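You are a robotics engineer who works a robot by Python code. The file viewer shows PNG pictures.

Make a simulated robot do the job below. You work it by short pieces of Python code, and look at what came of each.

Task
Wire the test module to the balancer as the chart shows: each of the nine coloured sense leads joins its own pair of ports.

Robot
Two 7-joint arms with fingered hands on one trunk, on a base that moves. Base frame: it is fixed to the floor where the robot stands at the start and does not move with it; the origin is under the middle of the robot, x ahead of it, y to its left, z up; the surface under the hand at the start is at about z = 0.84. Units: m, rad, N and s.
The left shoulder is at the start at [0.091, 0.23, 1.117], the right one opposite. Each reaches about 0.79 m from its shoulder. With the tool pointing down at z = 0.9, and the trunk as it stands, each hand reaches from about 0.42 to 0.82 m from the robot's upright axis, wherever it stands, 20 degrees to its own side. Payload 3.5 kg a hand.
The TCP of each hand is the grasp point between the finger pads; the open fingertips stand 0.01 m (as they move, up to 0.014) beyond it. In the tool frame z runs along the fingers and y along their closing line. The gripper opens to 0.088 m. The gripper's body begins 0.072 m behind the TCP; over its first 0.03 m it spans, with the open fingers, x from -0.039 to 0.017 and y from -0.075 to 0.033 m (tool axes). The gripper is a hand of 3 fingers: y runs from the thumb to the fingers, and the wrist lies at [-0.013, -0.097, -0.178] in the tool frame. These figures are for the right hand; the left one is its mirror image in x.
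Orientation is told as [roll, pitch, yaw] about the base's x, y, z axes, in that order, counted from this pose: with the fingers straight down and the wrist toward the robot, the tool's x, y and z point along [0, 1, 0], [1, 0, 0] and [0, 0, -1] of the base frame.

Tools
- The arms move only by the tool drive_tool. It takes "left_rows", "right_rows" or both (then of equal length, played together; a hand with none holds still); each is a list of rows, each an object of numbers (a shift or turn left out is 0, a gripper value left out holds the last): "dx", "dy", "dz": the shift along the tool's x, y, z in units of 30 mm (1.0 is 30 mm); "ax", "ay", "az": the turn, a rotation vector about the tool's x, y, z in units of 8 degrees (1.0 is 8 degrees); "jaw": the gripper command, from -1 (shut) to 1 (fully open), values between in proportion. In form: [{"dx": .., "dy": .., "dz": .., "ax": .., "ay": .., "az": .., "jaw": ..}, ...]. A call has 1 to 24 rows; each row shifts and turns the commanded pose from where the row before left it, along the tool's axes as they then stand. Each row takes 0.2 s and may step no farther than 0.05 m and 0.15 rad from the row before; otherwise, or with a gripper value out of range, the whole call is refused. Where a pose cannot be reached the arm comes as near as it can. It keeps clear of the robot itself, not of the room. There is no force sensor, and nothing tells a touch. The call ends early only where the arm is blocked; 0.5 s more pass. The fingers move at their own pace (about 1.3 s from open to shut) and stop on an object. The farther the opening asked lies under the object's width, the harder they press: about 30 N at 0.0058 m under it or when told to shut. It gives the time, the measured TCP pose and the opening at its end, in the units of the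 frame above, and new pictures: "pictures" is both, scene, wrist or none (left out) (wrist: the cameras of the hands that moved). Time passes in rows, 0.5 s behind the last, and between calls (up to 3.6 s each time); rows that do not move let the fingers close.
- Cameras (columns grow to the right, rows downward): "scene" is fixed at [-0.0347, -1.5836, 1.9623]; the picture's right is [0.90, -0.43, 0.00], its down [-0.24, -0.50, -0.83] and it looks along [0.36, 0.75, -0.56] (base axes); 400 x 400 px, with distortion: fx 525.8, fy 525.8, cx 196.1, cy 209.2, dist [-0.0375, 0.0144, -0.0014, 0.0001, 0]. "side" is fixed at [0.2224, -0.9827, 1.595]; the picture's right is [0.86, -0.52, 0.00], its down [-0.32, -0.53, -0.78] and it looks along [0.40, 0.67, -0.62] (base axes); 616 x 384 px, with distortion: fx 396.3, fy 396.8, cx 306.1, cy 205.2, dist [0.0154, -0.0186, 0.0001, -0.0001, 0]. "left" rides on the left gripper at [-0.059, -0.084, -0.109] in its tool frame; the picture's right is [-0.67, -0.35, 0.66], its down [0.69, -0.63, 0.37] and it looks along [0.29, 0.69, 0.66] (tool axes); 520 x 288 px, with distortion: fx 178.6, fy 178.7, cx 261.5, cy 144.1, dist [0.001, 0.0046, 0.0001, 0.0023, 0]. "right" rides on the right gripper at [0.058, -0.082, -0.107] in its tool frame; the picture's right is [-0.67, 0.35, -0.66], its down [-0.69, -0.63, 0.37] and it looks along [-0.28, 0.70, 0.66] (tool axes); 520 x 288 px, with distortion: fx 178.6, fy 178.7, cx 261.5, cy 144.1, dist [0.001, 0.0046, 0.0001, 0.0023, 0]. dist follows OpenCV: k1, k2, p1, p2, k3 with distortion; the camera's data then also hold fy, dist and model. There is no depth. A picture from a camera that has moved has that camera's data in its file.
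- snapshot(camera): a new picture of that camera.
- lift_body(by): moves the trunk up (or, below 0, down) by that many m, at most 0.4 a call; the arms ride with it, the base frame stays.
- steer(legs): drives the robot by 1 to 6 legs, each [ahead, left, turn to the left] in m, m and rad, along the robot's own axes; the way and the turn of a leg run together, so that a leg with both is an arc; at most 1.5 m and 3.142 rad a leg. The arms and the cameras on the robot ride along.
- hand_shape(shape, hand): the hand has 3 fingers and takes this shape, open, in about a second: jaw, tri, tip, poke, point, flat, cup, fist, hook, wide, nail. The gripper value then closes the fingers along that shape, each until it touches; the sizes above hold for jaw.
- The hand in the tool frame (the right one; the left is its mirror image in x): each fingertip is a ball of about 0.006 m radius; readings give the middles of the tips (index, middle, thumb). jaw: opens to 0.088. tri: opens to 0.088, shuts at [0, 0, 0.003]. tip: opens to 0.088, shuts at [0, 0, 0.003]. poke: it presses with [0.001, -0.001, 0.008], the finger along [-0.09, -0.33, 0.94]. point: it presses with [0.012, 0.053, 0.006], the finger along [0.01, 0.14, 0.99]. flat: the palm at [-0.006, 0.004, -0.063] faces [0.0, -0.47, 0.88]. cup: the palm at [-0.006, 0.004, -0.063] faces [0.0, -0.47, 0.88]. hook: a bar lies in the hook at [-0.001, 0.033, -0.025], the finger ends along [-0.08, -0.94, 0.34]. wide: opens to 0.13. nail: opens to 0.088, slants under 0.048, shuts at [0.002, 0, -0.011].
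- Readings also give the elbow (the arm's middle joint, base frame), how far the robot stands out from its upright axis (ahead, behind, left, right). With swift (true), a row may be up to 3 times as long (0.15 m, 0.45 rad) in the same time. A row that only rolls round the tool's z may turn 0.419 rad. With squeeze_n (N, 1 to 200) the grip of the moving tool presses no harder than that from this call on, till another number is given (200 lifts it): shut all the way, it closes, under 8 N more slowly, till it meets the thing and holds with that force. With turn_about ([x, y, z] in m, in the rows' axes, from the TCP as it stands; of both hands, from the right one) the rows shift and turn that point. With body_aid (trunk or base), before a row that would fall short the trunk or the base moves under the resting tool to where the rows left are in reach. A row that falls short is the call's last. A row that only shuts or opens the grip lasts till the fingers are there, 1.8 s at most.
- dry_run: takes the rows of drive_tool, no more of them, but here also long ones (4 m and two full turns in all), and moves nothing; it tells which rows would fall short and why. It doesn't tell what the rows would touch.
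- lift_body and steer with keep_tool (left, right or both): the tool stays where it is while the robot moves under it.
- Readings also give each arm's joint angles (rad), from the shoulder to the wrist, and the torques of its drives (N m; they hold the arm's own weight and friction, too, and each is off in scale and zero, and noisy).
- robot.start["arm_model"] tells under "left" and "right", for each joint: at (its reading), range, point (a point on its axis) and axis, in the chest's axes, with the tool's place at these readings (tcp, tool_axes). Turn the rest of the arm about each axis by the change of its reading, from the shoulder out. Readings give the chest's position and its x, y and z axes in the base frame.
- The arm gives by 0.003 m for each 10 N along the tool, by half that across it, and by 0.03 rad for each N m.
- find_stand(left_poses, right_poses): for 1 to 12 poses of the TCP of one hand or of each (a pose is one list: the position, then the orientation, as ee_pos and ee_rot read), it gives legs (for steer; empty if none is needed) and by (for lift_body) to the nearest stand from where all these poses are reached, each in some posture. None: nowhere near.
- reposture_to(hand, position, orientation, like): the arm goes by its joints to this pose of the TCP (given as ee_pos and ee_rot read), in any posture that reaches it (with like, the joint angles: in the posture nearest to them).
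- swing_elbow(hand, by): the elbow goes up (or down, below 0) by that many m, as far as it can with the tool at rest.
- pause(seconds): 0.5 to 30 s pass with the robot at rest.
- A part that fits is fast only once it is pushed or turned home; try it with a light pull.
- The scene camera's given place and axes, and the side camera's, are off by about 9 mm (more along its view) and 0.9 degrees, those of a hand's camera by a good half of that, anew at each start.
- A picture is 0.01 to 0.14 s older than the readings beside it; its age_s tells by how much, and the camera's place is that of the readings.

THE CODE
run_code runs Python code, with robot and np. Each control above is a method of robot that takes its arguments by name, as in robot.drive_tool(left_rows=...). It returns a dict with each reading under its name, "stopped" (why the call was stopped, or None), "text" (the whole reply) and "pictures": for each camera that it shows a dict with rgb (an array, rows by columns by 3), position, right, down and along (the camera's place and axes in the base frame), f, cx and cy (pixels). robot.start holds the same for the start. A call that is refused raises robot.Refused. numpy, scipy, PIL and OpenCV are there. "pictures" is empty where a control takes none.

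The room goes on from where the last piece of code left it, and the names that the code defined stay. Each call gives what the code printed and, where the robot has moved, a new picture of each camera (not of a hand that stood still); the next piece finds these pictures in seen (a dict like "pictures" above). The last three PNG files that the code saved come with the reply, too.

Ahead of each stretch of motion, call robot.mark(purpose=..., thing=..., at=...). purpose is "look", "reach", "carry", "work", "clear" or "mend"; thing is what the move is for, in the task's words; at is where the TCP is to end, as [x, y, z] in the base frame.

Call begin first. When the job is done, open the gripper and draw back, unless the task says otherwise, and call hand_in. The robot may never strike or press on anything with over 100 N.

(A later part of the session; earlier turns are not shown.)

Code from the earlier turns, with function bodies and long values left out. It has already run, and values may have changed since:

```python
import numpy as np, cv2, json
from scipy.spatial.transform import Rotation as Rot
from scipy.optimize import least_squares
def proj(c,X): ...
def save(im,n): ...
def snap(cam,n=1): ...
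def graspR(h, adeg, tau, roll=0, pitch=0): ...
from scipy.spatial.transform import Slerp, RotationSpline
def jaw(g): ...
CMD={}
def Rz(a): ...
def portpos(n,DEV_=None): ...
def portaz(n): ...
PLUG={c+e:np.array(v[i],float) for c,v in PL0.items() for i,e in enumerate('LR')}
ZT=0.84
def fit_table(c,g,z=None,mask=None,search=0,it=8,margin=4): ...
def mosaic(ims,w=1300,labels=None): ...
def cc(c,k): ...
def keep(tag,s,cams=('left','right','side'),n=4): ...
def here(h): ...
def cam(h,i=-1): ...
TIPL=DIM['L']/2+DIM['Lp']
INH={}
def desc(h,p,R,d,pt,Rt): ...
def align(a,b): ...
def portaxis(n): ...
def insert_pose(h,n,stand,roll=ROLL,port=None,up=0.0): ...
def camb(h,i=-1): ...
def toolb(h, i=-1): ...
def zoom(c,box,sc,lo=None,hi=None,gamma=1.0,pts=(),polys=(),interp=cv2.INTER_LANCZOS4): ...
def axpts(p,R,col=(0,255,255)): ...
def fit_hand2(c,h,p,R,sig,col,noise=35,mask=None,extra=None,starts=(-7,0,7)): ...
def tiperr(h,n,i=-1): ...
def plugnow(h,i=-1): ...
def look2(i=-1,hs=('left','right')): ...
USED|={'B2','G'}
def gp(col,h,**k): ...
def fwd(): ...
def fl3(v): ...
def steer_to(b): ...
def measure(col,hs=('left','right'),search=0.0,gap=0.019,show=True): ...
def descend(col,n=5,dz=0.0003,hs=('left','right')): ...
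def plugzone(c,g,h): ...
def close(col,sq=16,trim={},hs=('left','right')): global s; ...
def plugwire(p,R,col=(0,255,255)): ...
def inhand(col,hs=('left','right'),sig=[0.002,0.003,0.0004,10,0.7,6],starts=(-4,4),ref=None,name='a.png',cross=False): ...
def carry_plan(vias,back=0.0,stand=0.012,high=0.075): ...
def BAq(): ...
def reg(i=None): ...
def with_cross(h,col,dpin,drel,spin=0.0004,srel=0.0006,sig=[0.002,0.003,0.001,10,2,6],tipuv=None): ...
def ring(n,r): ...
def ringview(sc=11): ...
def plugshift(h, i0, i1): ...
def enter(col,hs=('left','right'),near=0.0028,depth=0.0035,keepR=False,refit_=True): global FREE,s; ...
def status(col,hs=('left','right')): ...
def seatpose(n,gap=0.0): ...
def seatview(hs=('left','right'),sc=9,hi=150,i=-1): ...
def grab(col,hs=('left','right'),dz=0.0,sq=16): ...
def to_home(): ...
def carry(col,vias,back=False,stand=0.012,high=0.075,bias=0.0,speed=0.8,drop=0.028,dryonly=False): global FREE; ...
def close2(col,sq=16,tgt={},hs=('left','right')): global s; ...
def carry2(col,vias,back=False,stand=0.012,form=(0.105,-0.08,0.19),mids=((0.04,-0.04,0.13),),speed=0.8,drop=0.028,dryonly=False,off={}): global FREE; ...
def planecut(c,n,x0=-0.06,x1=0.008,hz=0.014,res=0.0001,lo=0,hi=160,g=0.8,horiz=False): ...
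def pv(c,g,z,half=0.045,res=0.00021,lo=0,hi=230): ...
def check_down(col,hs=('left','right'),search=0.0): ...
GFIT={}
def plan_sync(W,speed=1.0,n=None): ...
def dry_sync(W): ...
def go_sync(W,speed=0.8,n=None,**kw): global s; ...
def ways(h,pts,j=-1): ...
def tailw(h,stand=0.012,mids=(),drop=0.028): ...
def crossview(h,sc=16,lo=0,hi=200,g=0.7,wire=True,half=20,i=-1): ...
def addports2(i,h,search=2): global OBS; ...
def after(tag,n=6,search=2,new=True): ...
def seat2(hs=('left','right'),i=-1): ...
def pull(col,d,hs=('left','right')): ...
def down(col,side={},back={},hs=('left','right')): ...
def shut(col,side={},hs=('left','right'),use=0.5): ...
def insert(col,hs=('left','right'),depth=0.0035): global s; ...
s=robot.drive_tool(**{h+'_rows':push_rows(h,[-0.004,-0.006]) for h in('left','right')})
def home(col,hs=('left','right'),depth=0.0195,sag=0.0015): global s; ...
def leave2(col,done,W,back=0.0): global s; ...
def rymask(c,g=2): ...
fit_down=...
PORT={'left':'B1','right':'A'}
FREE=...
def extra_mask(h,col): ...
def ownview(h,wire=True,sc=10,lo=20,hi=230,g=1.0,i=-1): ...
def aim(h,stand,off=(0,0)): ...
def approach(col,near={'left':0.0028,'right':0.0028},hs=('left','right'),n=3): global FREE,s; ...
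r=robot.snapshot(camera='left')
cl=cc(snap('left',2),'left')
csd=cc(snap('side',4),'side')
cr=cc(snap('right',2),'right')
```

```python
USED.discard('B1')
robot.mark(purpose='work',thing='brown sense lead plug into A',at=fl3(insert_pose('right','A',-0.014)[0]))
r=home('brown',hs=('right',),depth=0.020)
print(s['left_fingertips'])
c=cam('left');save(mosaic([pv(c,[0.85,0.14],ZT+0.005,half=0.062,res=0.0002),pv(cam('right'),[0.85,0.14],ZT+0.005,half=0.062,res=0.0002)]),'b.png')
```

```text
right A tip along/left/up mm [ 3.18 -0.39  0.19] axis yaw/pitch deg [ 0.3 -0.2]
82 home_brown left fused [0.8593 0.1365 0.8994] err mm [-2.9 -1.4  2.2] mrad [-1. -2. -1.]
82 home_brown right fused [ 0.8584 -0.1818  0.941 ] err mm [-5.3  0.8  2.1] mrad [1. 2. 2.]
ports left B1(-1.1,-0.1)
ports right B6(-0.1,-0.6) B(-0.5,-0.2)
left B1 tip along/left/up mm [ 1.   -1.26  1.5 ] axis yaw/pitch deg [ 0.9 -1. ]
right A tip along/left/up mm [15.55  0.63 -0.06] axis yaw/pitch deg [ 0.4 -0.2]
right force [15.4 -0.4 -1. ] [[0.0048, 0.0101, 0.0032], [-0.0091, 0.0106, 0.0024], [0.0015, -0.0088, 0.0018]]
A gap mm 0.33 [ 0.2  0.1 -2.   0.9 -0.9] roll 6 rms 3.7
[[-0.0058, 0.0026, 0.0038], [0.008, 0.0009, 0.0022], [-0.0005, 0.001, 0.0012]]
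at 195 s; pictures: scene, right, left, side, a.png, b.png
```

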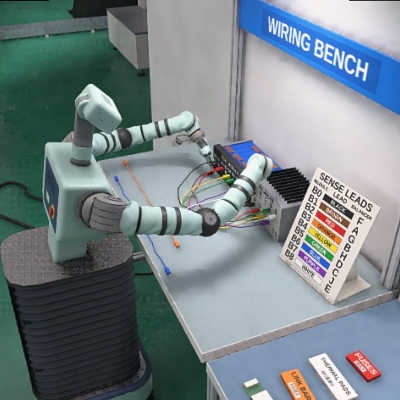

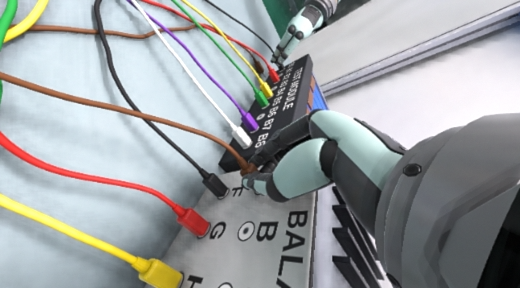

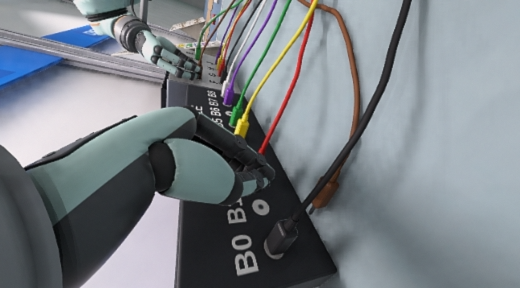

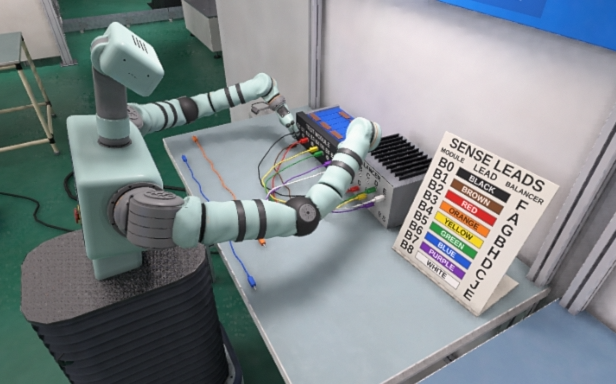

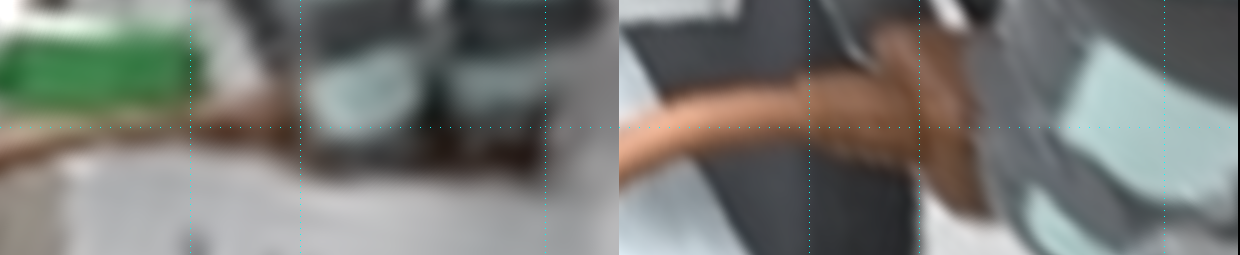

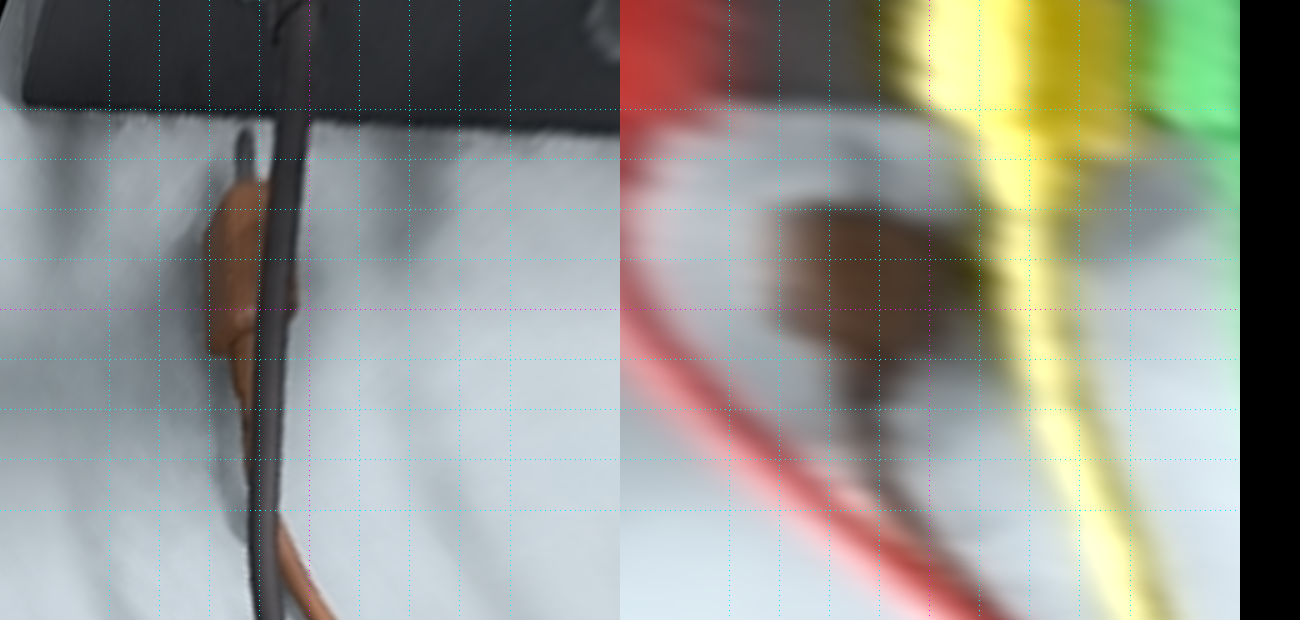

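```python
csd=cc(snap('side',12),'side');ims=[]
for z in(0.003,0.009,0.02):
    for c in(camb('left'),camb('right'),csd): ims.append(pv(c,[0.805,0.13],ZT+z,half=0.085,res=0.0004))
save(mosaic(ims,w=1300),'a.png')
for c in(cam('left'),cam('right'),csd): print(np.round(np.array(c['position'])-[0.805,0.13,ZT],3))
```

```text
[-0.038  0.099  0.117]
[-0.044 -0.4    0.194]
[-0.585 -1.115  0.76 ]
at 195 s; pictures: a.png
```

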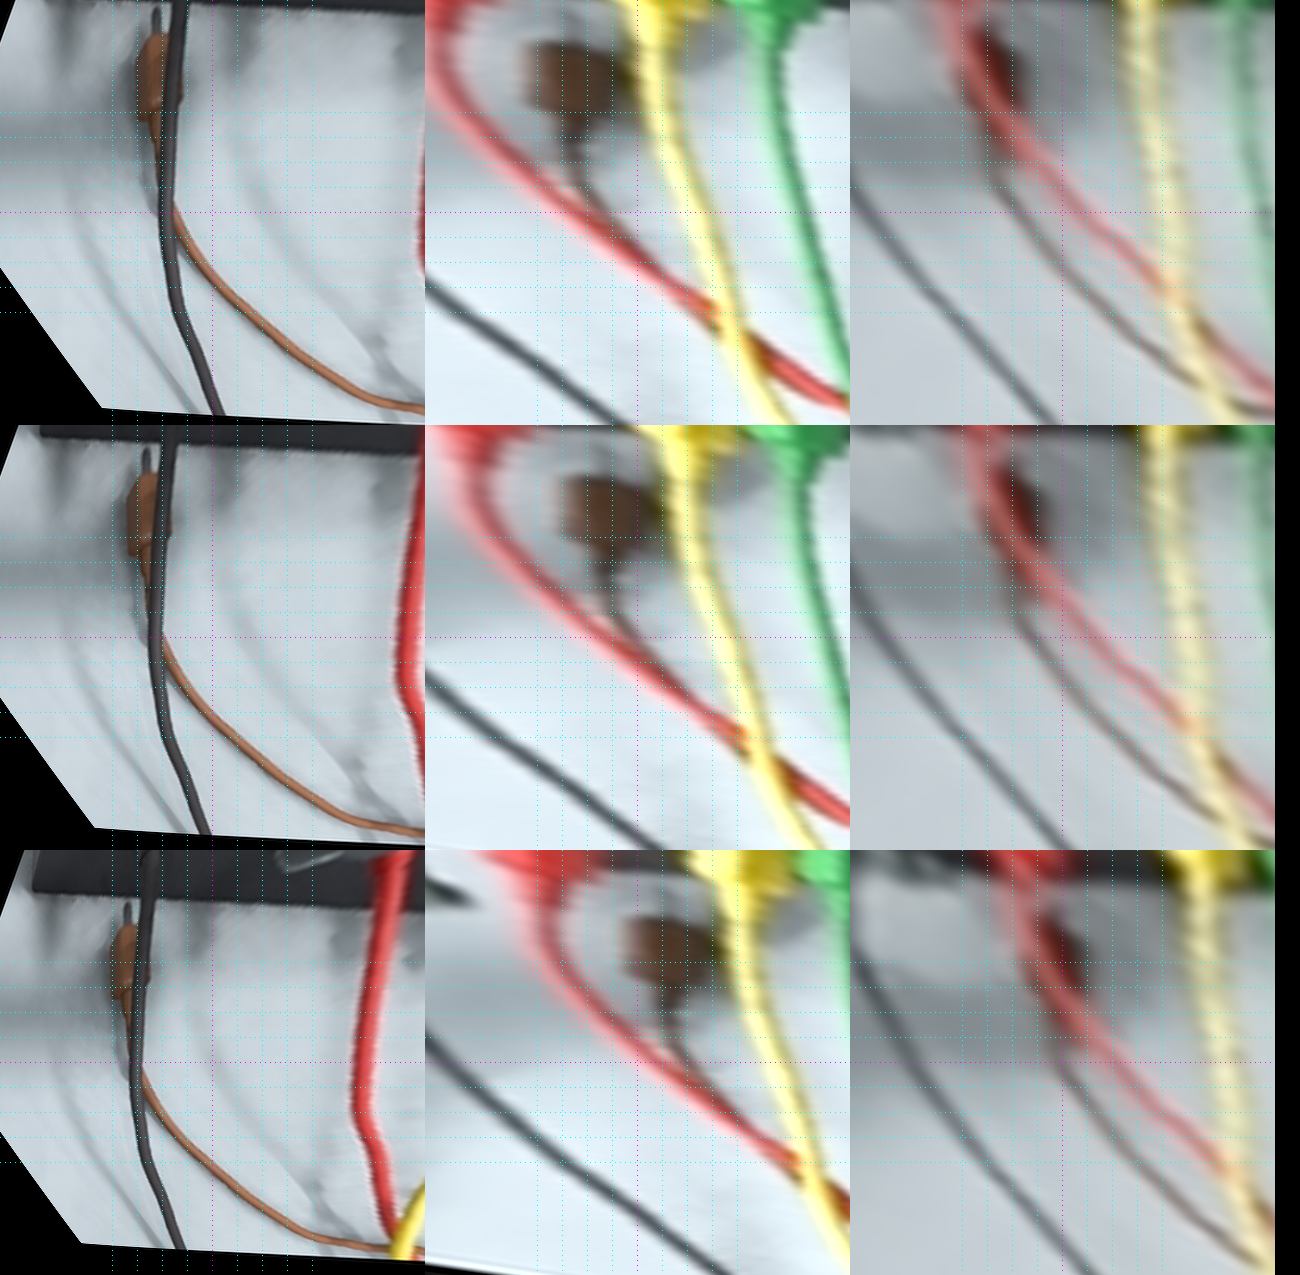

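```python
r=pull('brown',{'right':0.012},hs=('right',))
c=camb('left');I=c['f32'];m=cv2.dilate(((I.max(2)<85)&(I.max(2)-I.min(2)<18)).astype(np.uint8),np.ones((3,3)))>0
g,F,e=fit_table(c,np.array([0.857,0.151,2.0]),mask=m,margin=4,search=0.003);print(g,e)
save(F.show(np.r_[g[:2],ZT+0.005],Rz(g[2]),sc=12,pad=10),'b.png')
```

```text
83 pull_brown left fused [0.8639 0.1365 0.8959] err mm [ 1.7 -1.4 -1.4] mrad [ 0.  2. -0.]
83 pull_brown right fused [ 0.8557 -0.1828  0.939 ] err mm [ 4.  -1.4  0.1] mrad [-1. -1. -4.]
ports left B1(-0.1,0.9)
ports right B6(-0.1,0.1) B(-0.4,0.7)
left B1 tip along/left/up mm [ 5.38 -1.86 -1.57] axis yaw/pitch deg [ 1.  -1.3]
right A tip along/left/up mm [12.26 -0.45 -1.63] axis yaw/pitch deg [ 0.1 -0.1]
right force [-6.9  2.  -4.5] [[0.0048, 0.0101, 0.0032], [-0.0092, 0.0111, 0.0025], [-0.0017, -0.0089, 0.0021]]
A gap mm 1.15 [-0.4 -0.3  3.9 -1.4  1.8] roll 10 rms 3.4
right lag mm 4.3
[0.8567 0.1545 2.5978] 2.1988035357717184
at 195 s; pictures: scene, right, left, side, a.png, b.png
```

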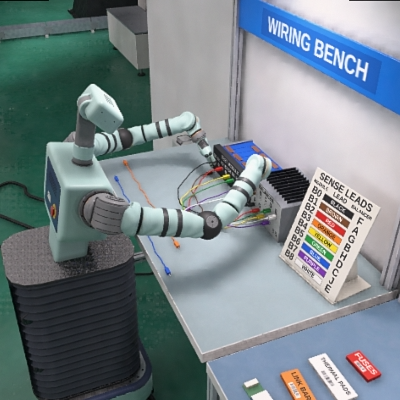

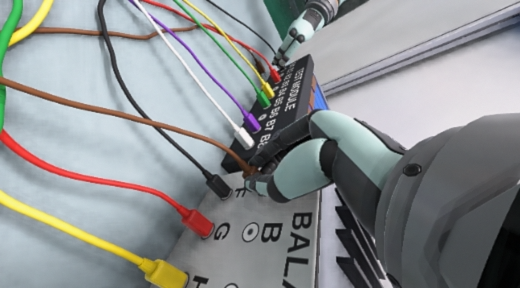

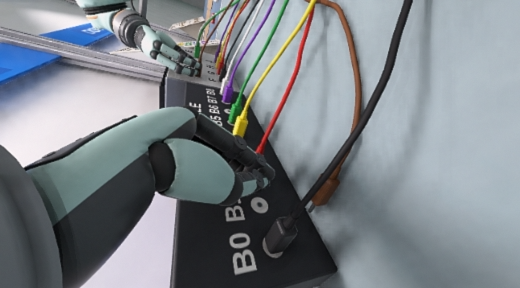

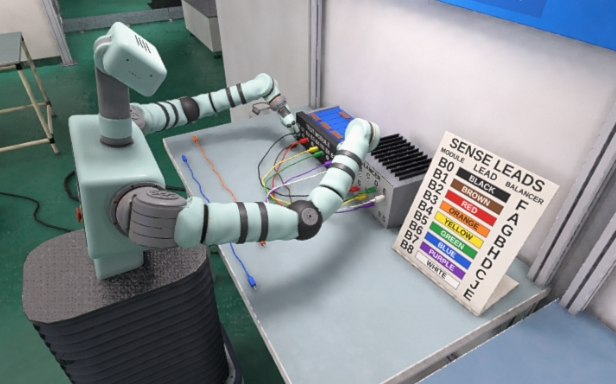

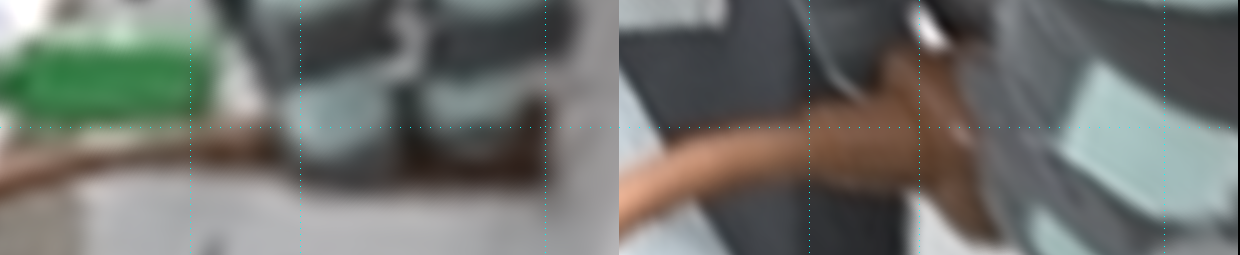

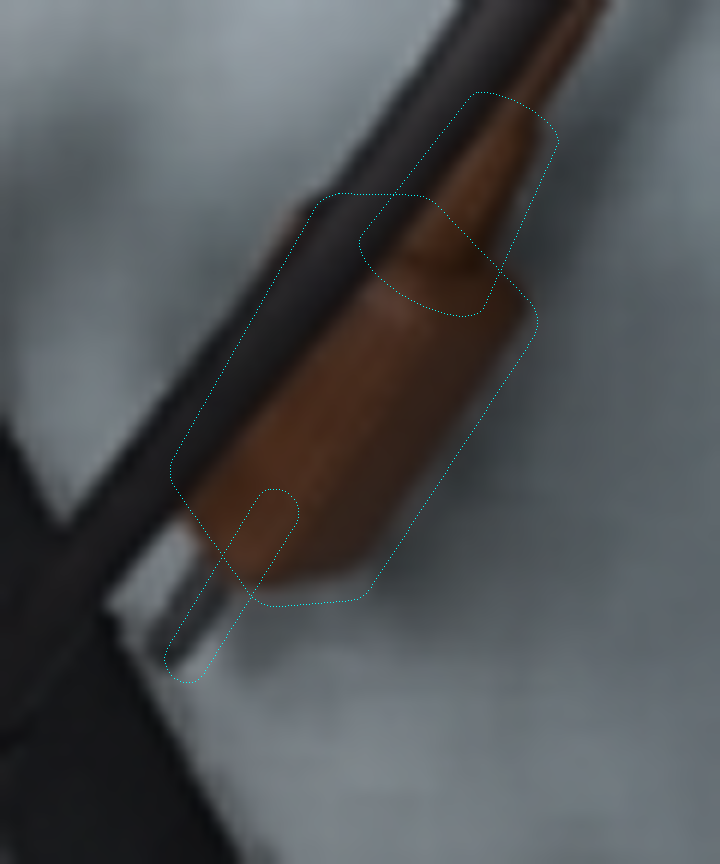

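```python
PLUG['brownL']=np.array([0.8567,0.153,3.0])
j=jaw(0.015);p0,R0_,_=here('left');pg,Rg=gp('brown','left',back=0.027,dz=0.0008)
W={'left':[(p0,R0_,-0.9),(np.array([0.832,0.142,0.893]),Slerp([0,1],Rot.from_matrix(np.array([R0_,Rg])))([0.7]).as_matrix()[0],j),(pg+[-0.003,-0.001,0.014],Rg,j),(pg,Rg,j)]}
if dry_sync(W):
    robot.mark(purpose='mend',thing='brown sense lead',at=fl3(pg))
    rows,_=plan_sync(W,n=7);rows['right_rows']=[dict(jaw=jaw(0.023))]*7
    s=robot.drive_tool(**rows);CMD['left']=W['left'][-1];CMD['right']=(*CMD['right'][:2],jaw(0.023));print(s['stopped'])
    L=keep('down_relief',s);p,R=L['tool']['left'];print(s['left_fingertips'],(((p+np.array(s['left_fingertips'])@R.T)[:,2]-0.006-ZT)*1000).round(1))
    save(mosaic([zoom(cam('left'),(210,130,320,240),6,0,160,0.8,polys=plugwire(np.r_[PLUG['brownL'][:2],ZT+0.005],Rz(PLUG['brownL'][2]))),zoom(cam('right'),(245,30,315,105),9,0,220,0.9)]),'a.png')
```

```text
every row is in reach
None
84 down_relief left fused [0.8294 0.1512 0.8537] err mm [-0.4 -0.4  0.7] mrad [ 1. -3. -4.]
84 down_relief right fused [ 0.8521 -0.1812  0.9389] err mm [0.4 0.2 0. ] mrad [ 1. -0. -2.]
[[-0.0048, 0.0129, 0.0042], [0.0095, 0.0135, 0.0026], [0.001, -0.0137, 0.0026]] [0.7 6.  2. ]
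at 197 s; pictures: scene, right, left, side, a.png
```

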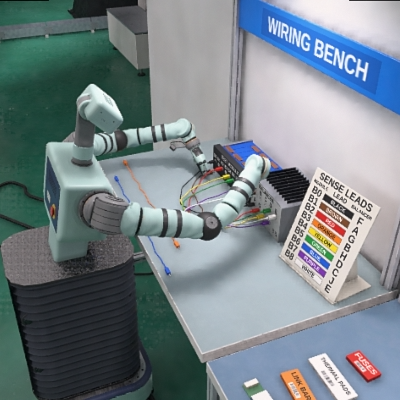

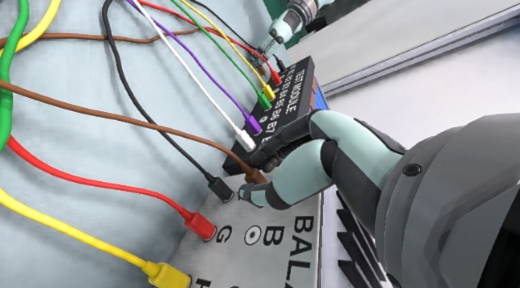

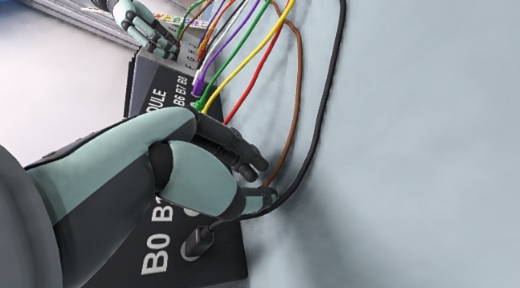

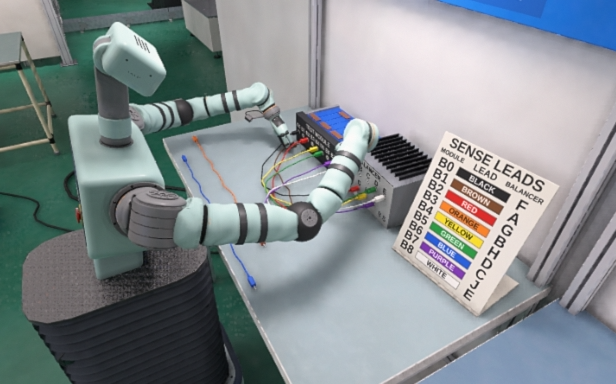

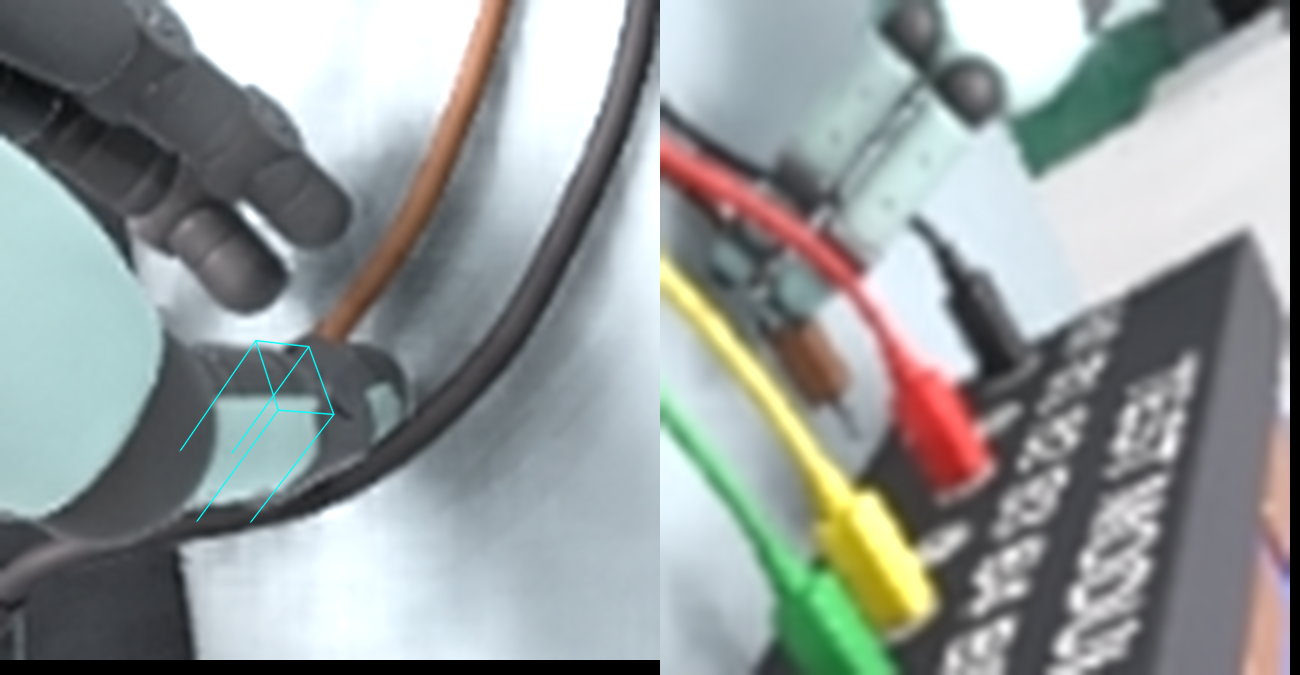

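```python
s=robot.drive_tool(left_rows=[dict(jaw=-1)],squeeze_n=8);print(s['left_fingertips'])
p,R,_=CMD['left'];q=p+[-0.040,-0.009,0.0005];Rq=graspR('left',10,15,4)
go_sync({'left':[(p,R,-1),(q,Rq,-1)]},n=5)
s=robot.drive_tool(left_rows=[dict(jaw=jaw(0.020))]);CMD['left']=(q,Rq,jaw(0.020))
L=keep('dragged_brown',s)
g0=np.array([q[0]+0.027*np.cos(np.radians(10)),q[1]+0.027*np.sin(np.radians(10)),10.]);PLUG['brownL']=g0
csd=cc(snap('side',8),'side')
save(mosaic([zoom(cam('left'),(210,130,320,240),6,0,160,0.8,polys=plugwire(np.r_[g0[:2],ZT+0.005],Rz(g0[2]))),zoom(cam('right'),(240,25,300,85),10,0,220,0.9,polys=plugwire(np.r_[g0[:2],ZT+0.005],Rz(g0[2]))),zoom(csd,(268,120,308,160),14,0,220,0.9,polys=plugwire(np.r_[g0[:2],ZT+0.005],Rz(g0[2])))]),'a.png')
```

```text
[[-0.0046, 0.0036, 0.0044], [0.0093, 0.0042, 0.0037], [-0.0005, -0.0071, 0.0042]]
rows 5 stopped None
85 dragged_brown left fused [0.7879 0.142  0.8542] err mm [-1.9 -0.6  0.8] mrad [-2. -6.  1.]
85 dragged_brown right fused [ 0.8521 -0.1808  0.9389] err mm [0.4 0.5 0. ] mrad [ 0.  0. -2.]
at 201 s; pictures: scene, left, side, a.png
```

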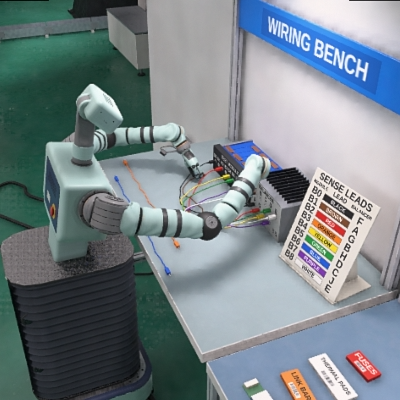

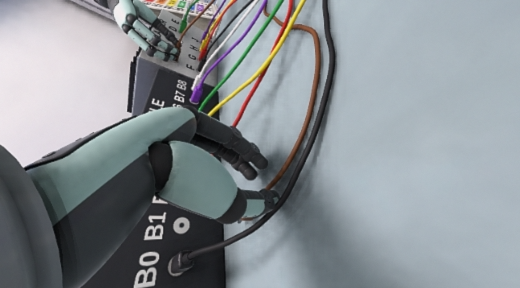

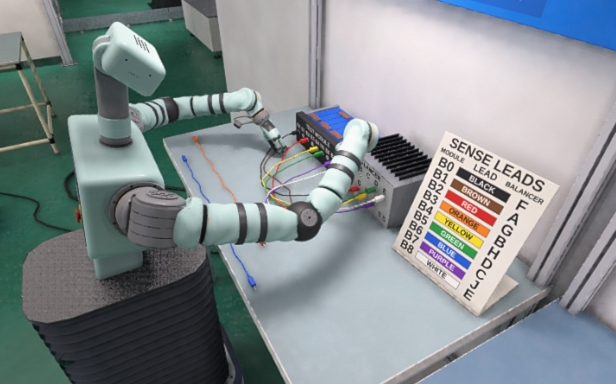

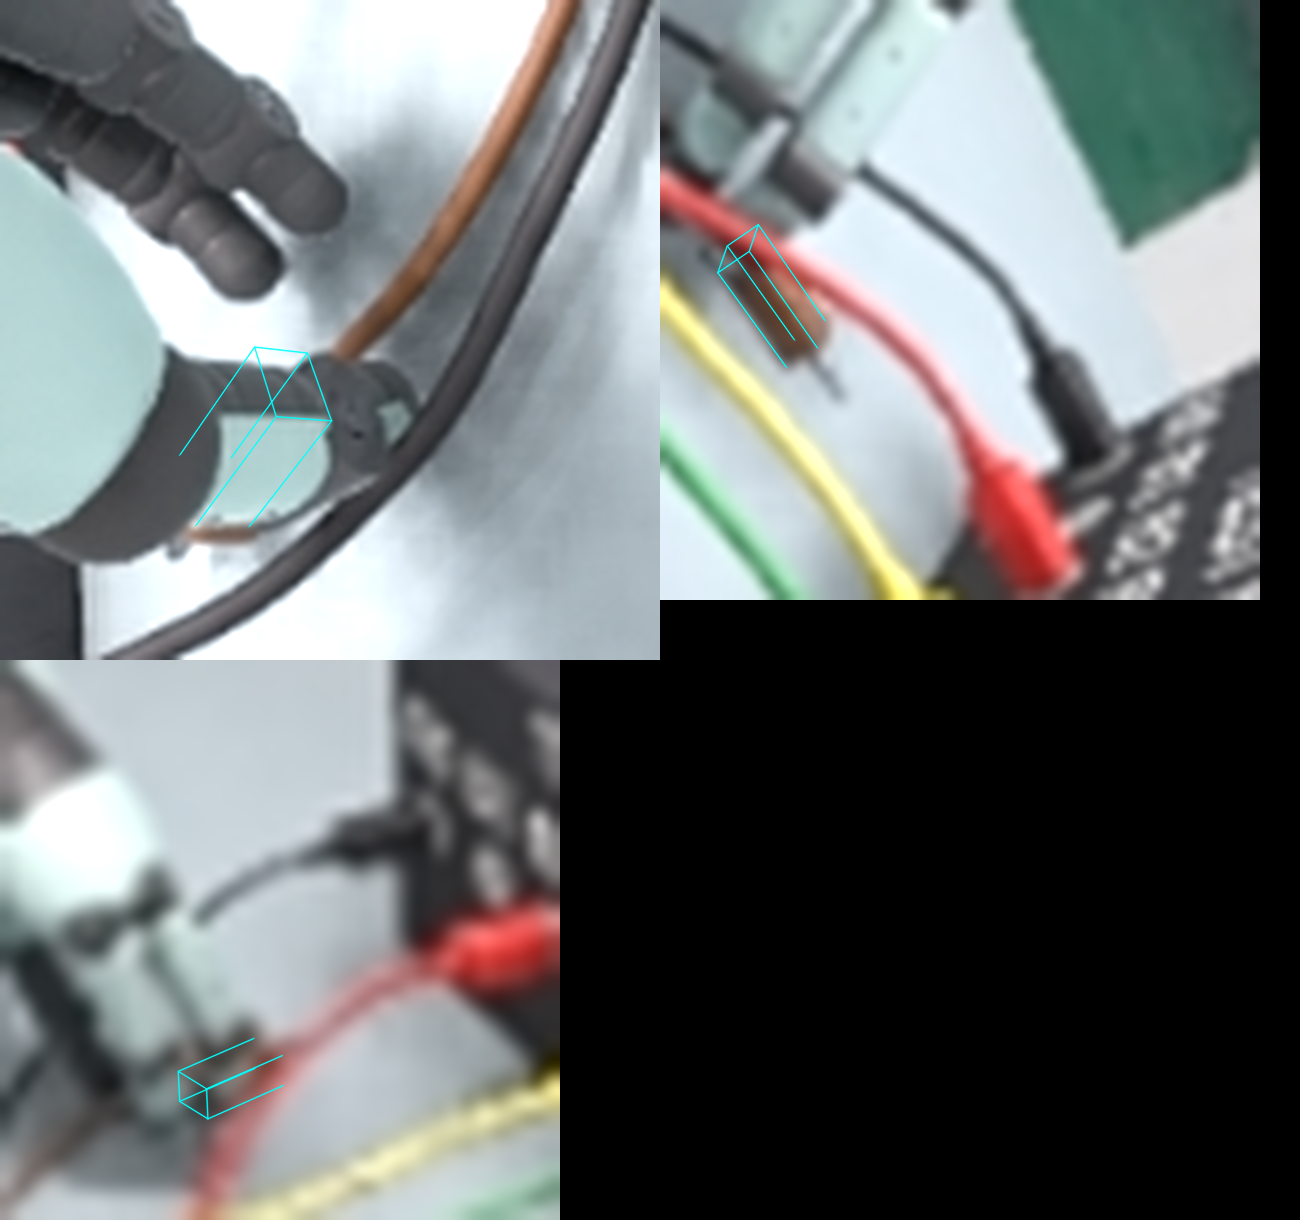

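```python
def backproj(c,uv,z):
    f=lambda x:proj(c,np.r_[x,z])-uv
    return least_squares(f,np.array(c['position'][:2])+np.array(c['along'][:2])*0.1).x
c=cam('left');a=backproj(c,np.array([266.5,188.7]),ZT+0.005);b=backproj(c,np.array([239.2,220.3]),ZT+0.005)
az=np.degrees(np.arctan2(*(b-a)[::-1]));print(a,b,az,np.linalg.norm(b-a))
u=(b-a)/np.linalg.norm(b-a);cen=b-u*((b-g0[:2])@u)+u*0.001;PLUG['brownL']=np.r_[cen,az];print(PLUG['brownL'])
p,R,j=here('left');q,Rq=gp('brown','left',dz=0.0008);qm,_=gp('brown','left',dz=0.0012,back=0.022)
go_sync({'left':[(p,R,j),(qm,Rq,j),(q,Rq,j)]},n=4)
keep('down2_brown',s);GFIT['left'],im=fit_down('brown','left',PLUG['brownL']);save(im,'a.png')
```

```text
[0.7914 0.1473] [0.8422 0.1526] 5.8515795820548915 0.05109348461438589
[0.8171 0.15   5.8516]
rows 4 stopped None
86 down2_brown left fused [0.8116 0.1495 0.8527] err mm [-0.5  0.  -0.2] mrad [-0.  4. -3.]
86 down2_brown right fused [ 0.8522 -0.181   0.939 ] err mm [0.5 0.3 0.2] mrad [ 0. -0. -2.]
left tips above bench [0.8 3.8 0.6] [[-0.0044, 0.016, 0.0035], [0.0093, 0.0161, 0.004], [0.0003, -0.0157, 0.0027]] plug [0.8158 0.1516 5.3529] rms 2.6 TCP in plug frame mm [-4.5 -1.7 10.2]
at 202 s; pictures: scene, left, side, a.png
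```

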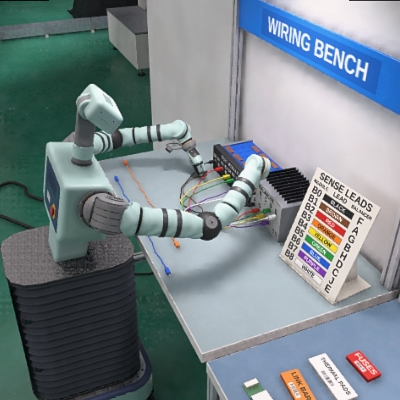

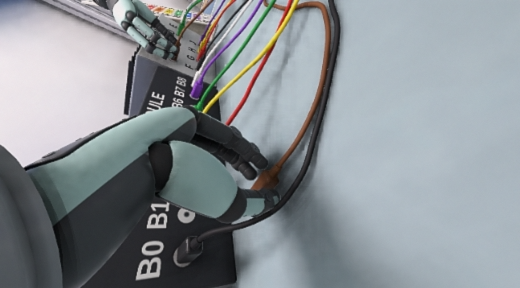

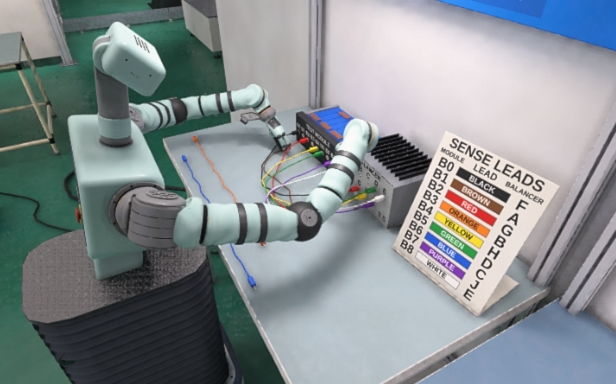

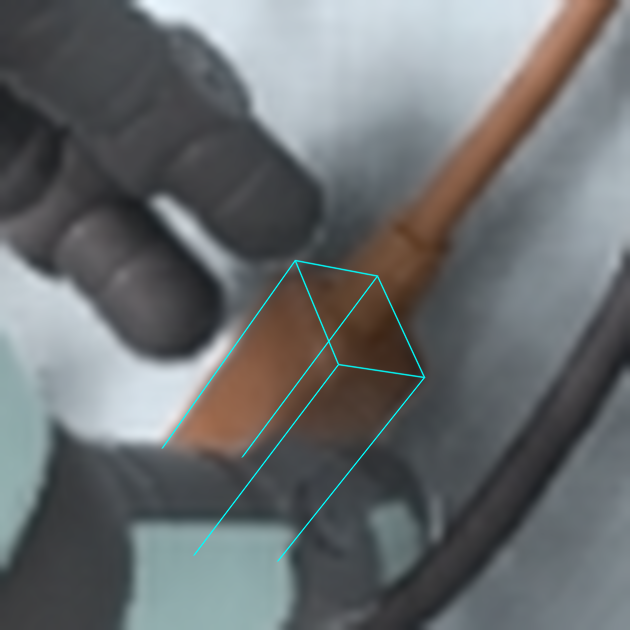

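```python
DZ={'left':0.0005,'right':0.0011}
shut('brown',hs=('left',),use=0.9)
```

```text
87 shut_brown left fused [0.8112 0.1512 0.8524] err mm [ 0.   0.6 -0.3] mrad [0. 4. 6.]
87 shut_brown right fused [ 0.8522 -0.1806  0.9389] err mm [0.5 0.8 0. ] mrad [ 0. -0. -1.]
left gap 0.0029 [[-0.0069, 0.0079, 0.0038], [0.0096, 0.0098, 0.0037], [-0.0003, -0.0101, 0.0032]]
left x [-0.29  1.29 -0.13 -5.27 -0.08 -2.55 -0.01] tipsd [0.59 1.29 0.37] rms 2.4 in tool [ 3.3 -2.3  5.3] [0.966 0.051 0.255] tip [29.7 -0.9 12.2]
at 203 s; pictures: scene, left, side, a.png
```

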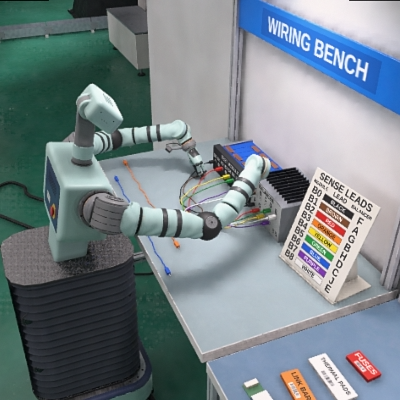

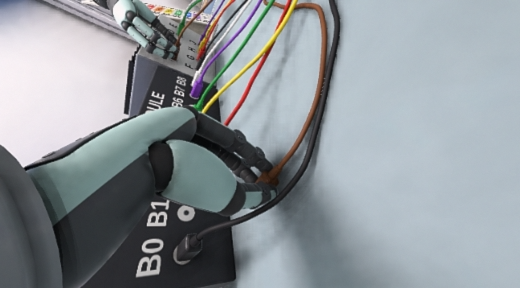

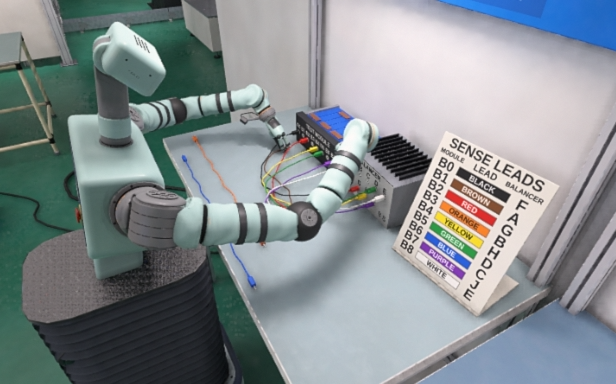

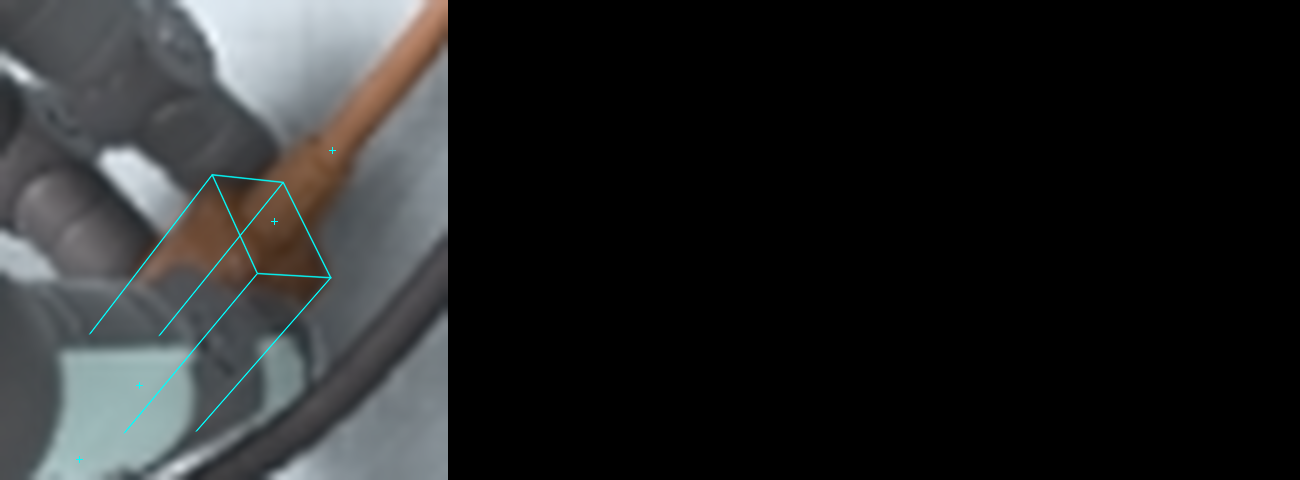

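```python
pf,Rf=insert_pose('left','B1',0.012);p,R,_=here('left')
W={'left':[(p,R,-1),(p+[0.001,-0.004,0.018],R,-1),(pf-portaxis('B1')*0.02+[0,0.001,0.001],Rf,-1),(pf,Rf,-1)]}
if dry_sync(W):
    robot.mark(purpose='carry',thing='brown sense lead to B1',at=fl3(pf))
    go_sync(W,n=7);PORT={'left':'B1','right':'A'};after('pre2_brown',n=10,search=3);FREE=s
    inhand('brown',hs=('left',),cross=True,sig=[0.002,0.003,0.001,10,3,6]);tiperr('left','B1')
    save(mosaic([crossview('left',wire=w,g=0.8) for w in(False,True)]+[planecut(cc(snap('side',12),'side'),'B1',x0=-0.056,x1=0.012,hz=0.022,res=0.00011,lo=10,hi=200),ringview()[:,:400]]),'b.png')
```

```text
every row is in reach
rows 7 stopped None
88 pre2_brown left fused [0.8488 0.1378 0.8928] err mm [0.4 0.3 0.2] mrad [-0. -5.  1.]
88 pre2_brown right fused [ 0.8523 -0.1811  0.9386] err mm [ 0.6  0.3 -0.2] mrad [ 0.  1. -2.]
ports left B1(0.2,0.8) B6(0.0,0.3)
ports right B6(-0.1,-0.2) B(-0.4,-0.1)
left B1 tip along/left/up mm [-11.8   -0.23   0.53] axis yaw/pitch deg [0.1 0.3]
right A tip along/left/up mm [ 8.91  0.33 -1.92] axis yaw/pitch deg [ 0.1 -0.2]
left gap 0.0023 [[-0.0039, 0.009, 0.0042], [0.0096, 0.0098, 0.0037], [-0.0003, -0.0101, 0.0032]]
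left x [ 0.44  0.67 -0.13 -0.88  1.03  2.93 -0.22] tipsd [0.9  1.62 1.51] rms 2.7 in tool [ 3.7 -3.   5.5] [0.962 0.    0.274] tip [30. -3. 13.]
left B1 tip along/left/up mm [-11.41   1.77  -0.28] axis yaw/pitch deg [ 2.9 -1. ]
at 205 s; pictures: scene, left, side, a.png, b.png
```

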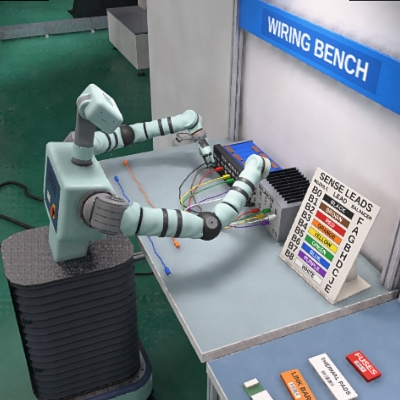

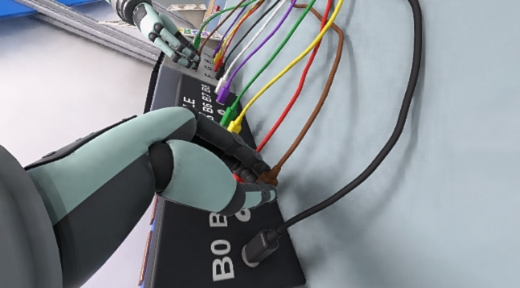

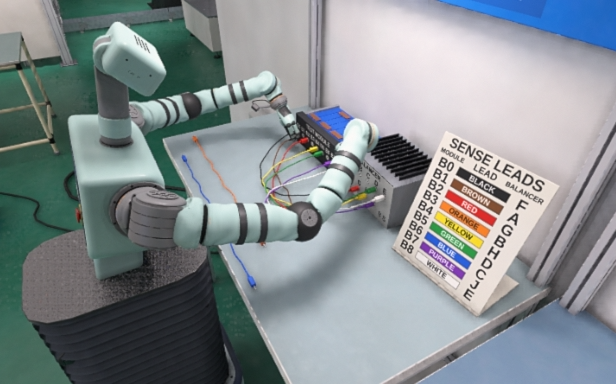

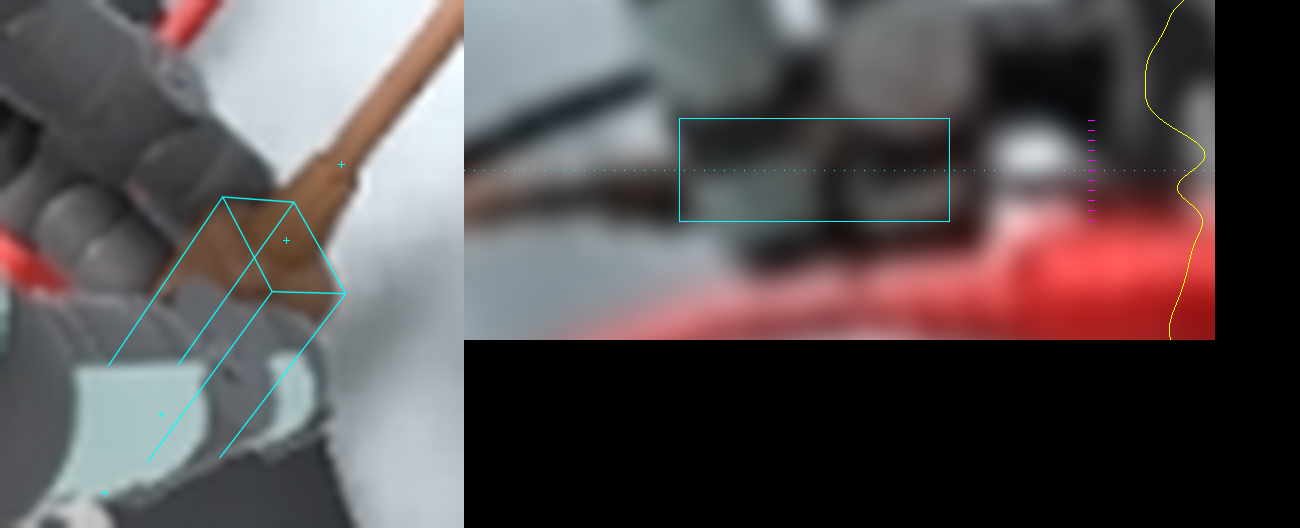

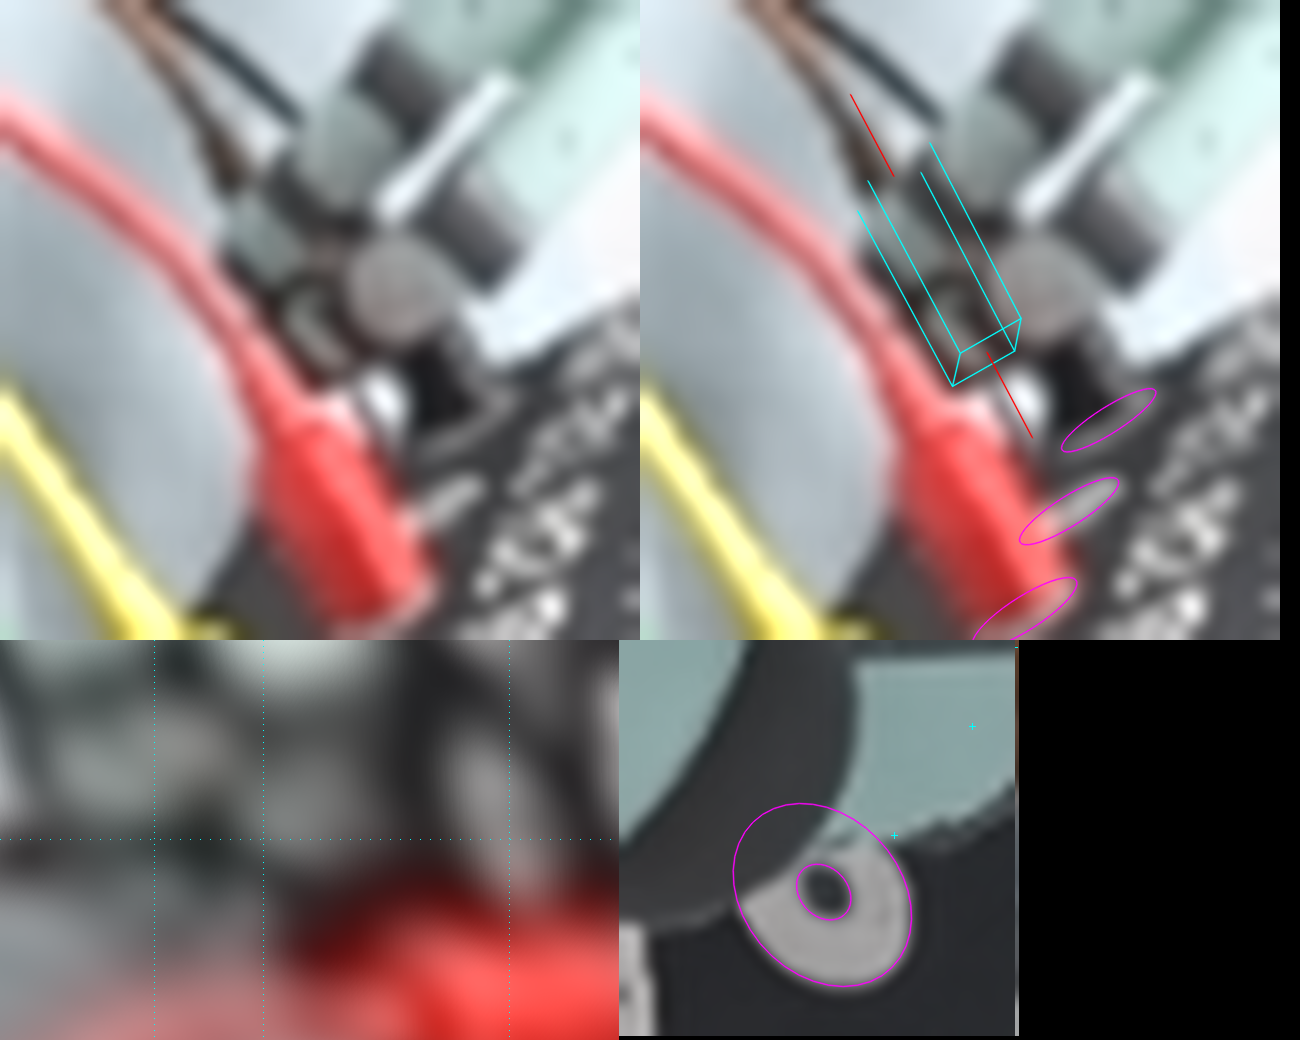

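```python
with_cross('left','brown',-1.4,-1.8,sig=[0.002,0.003,0.0015,10,3,6])
approach('brown',near={'left':0.003},hs=('left',))
pt,Rt=toolb('left');p,R,d=fit_hand2(camb('left'),'left',*plugnow('left'),[0.001,0.001,0.0003,5,0.5,2],'brown',starts=(0,),noise=25);desc('left',p,R,d,pt,Rt)
save(mosaic([crossview('left',wire=w,g=0.8) for w in(False,True)]+[ownview('left',w,lo=10,hi=160,g=0.8) for w in(False,True)]),'b.png')
```

```text
left x [ 1.15 -0.89 -1.26  0.02 -0.22  0.7  -0.17] tipsd [0.57 1.15 0.47] rms 2.7 in tool [ 4.5 -2.   7. ] [ 0.963 -0.012  0.27 ] tip [30.8 -2.4 14.4]
left B1 tip along/left/up mm [-10.25   1.15  -1.39] axis yaw/pitch deg [ 3.6 -0.9]
rows 3 stopped None
89 near_brown left fused [0.8572 0.1388 0.8931] err mm [ 1.6  1.  -0.7] mrad [ 2. -2. -3.]
89 near_brown right fused [ 0.8523 -0.1812  0.9386] err mm [ 0.6  0.2 -0.3] mrad [ 0.  1. -2.]
ports left B1(0.1,1.4) B6(0.3,0.6)
ports right B6(-0.1,-0.2) B(-0.4,-0.1)
left B1 tip along/left/up mm [-2.05  0.16 -0.42] axis yaw/pitch deg [-0.2  0.1]
right A tip along/left/up mm [ 8.95  0.24 -1.96] axis yaw/pitch deg [ 0.1 -0.2]
left x [ 0.16 -0.02 -0.02 -1.05  0.02  0.14 -0.14] tipsd [0.37 0.77 0.37] rms 2.5 in tool [ 4.6 -2.   7.1] [ 0.962 -0.015  0.271] tip [31.  -2.4 14.5]
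at 206 s; pictures: scene, left, side, a.png, b.png
```

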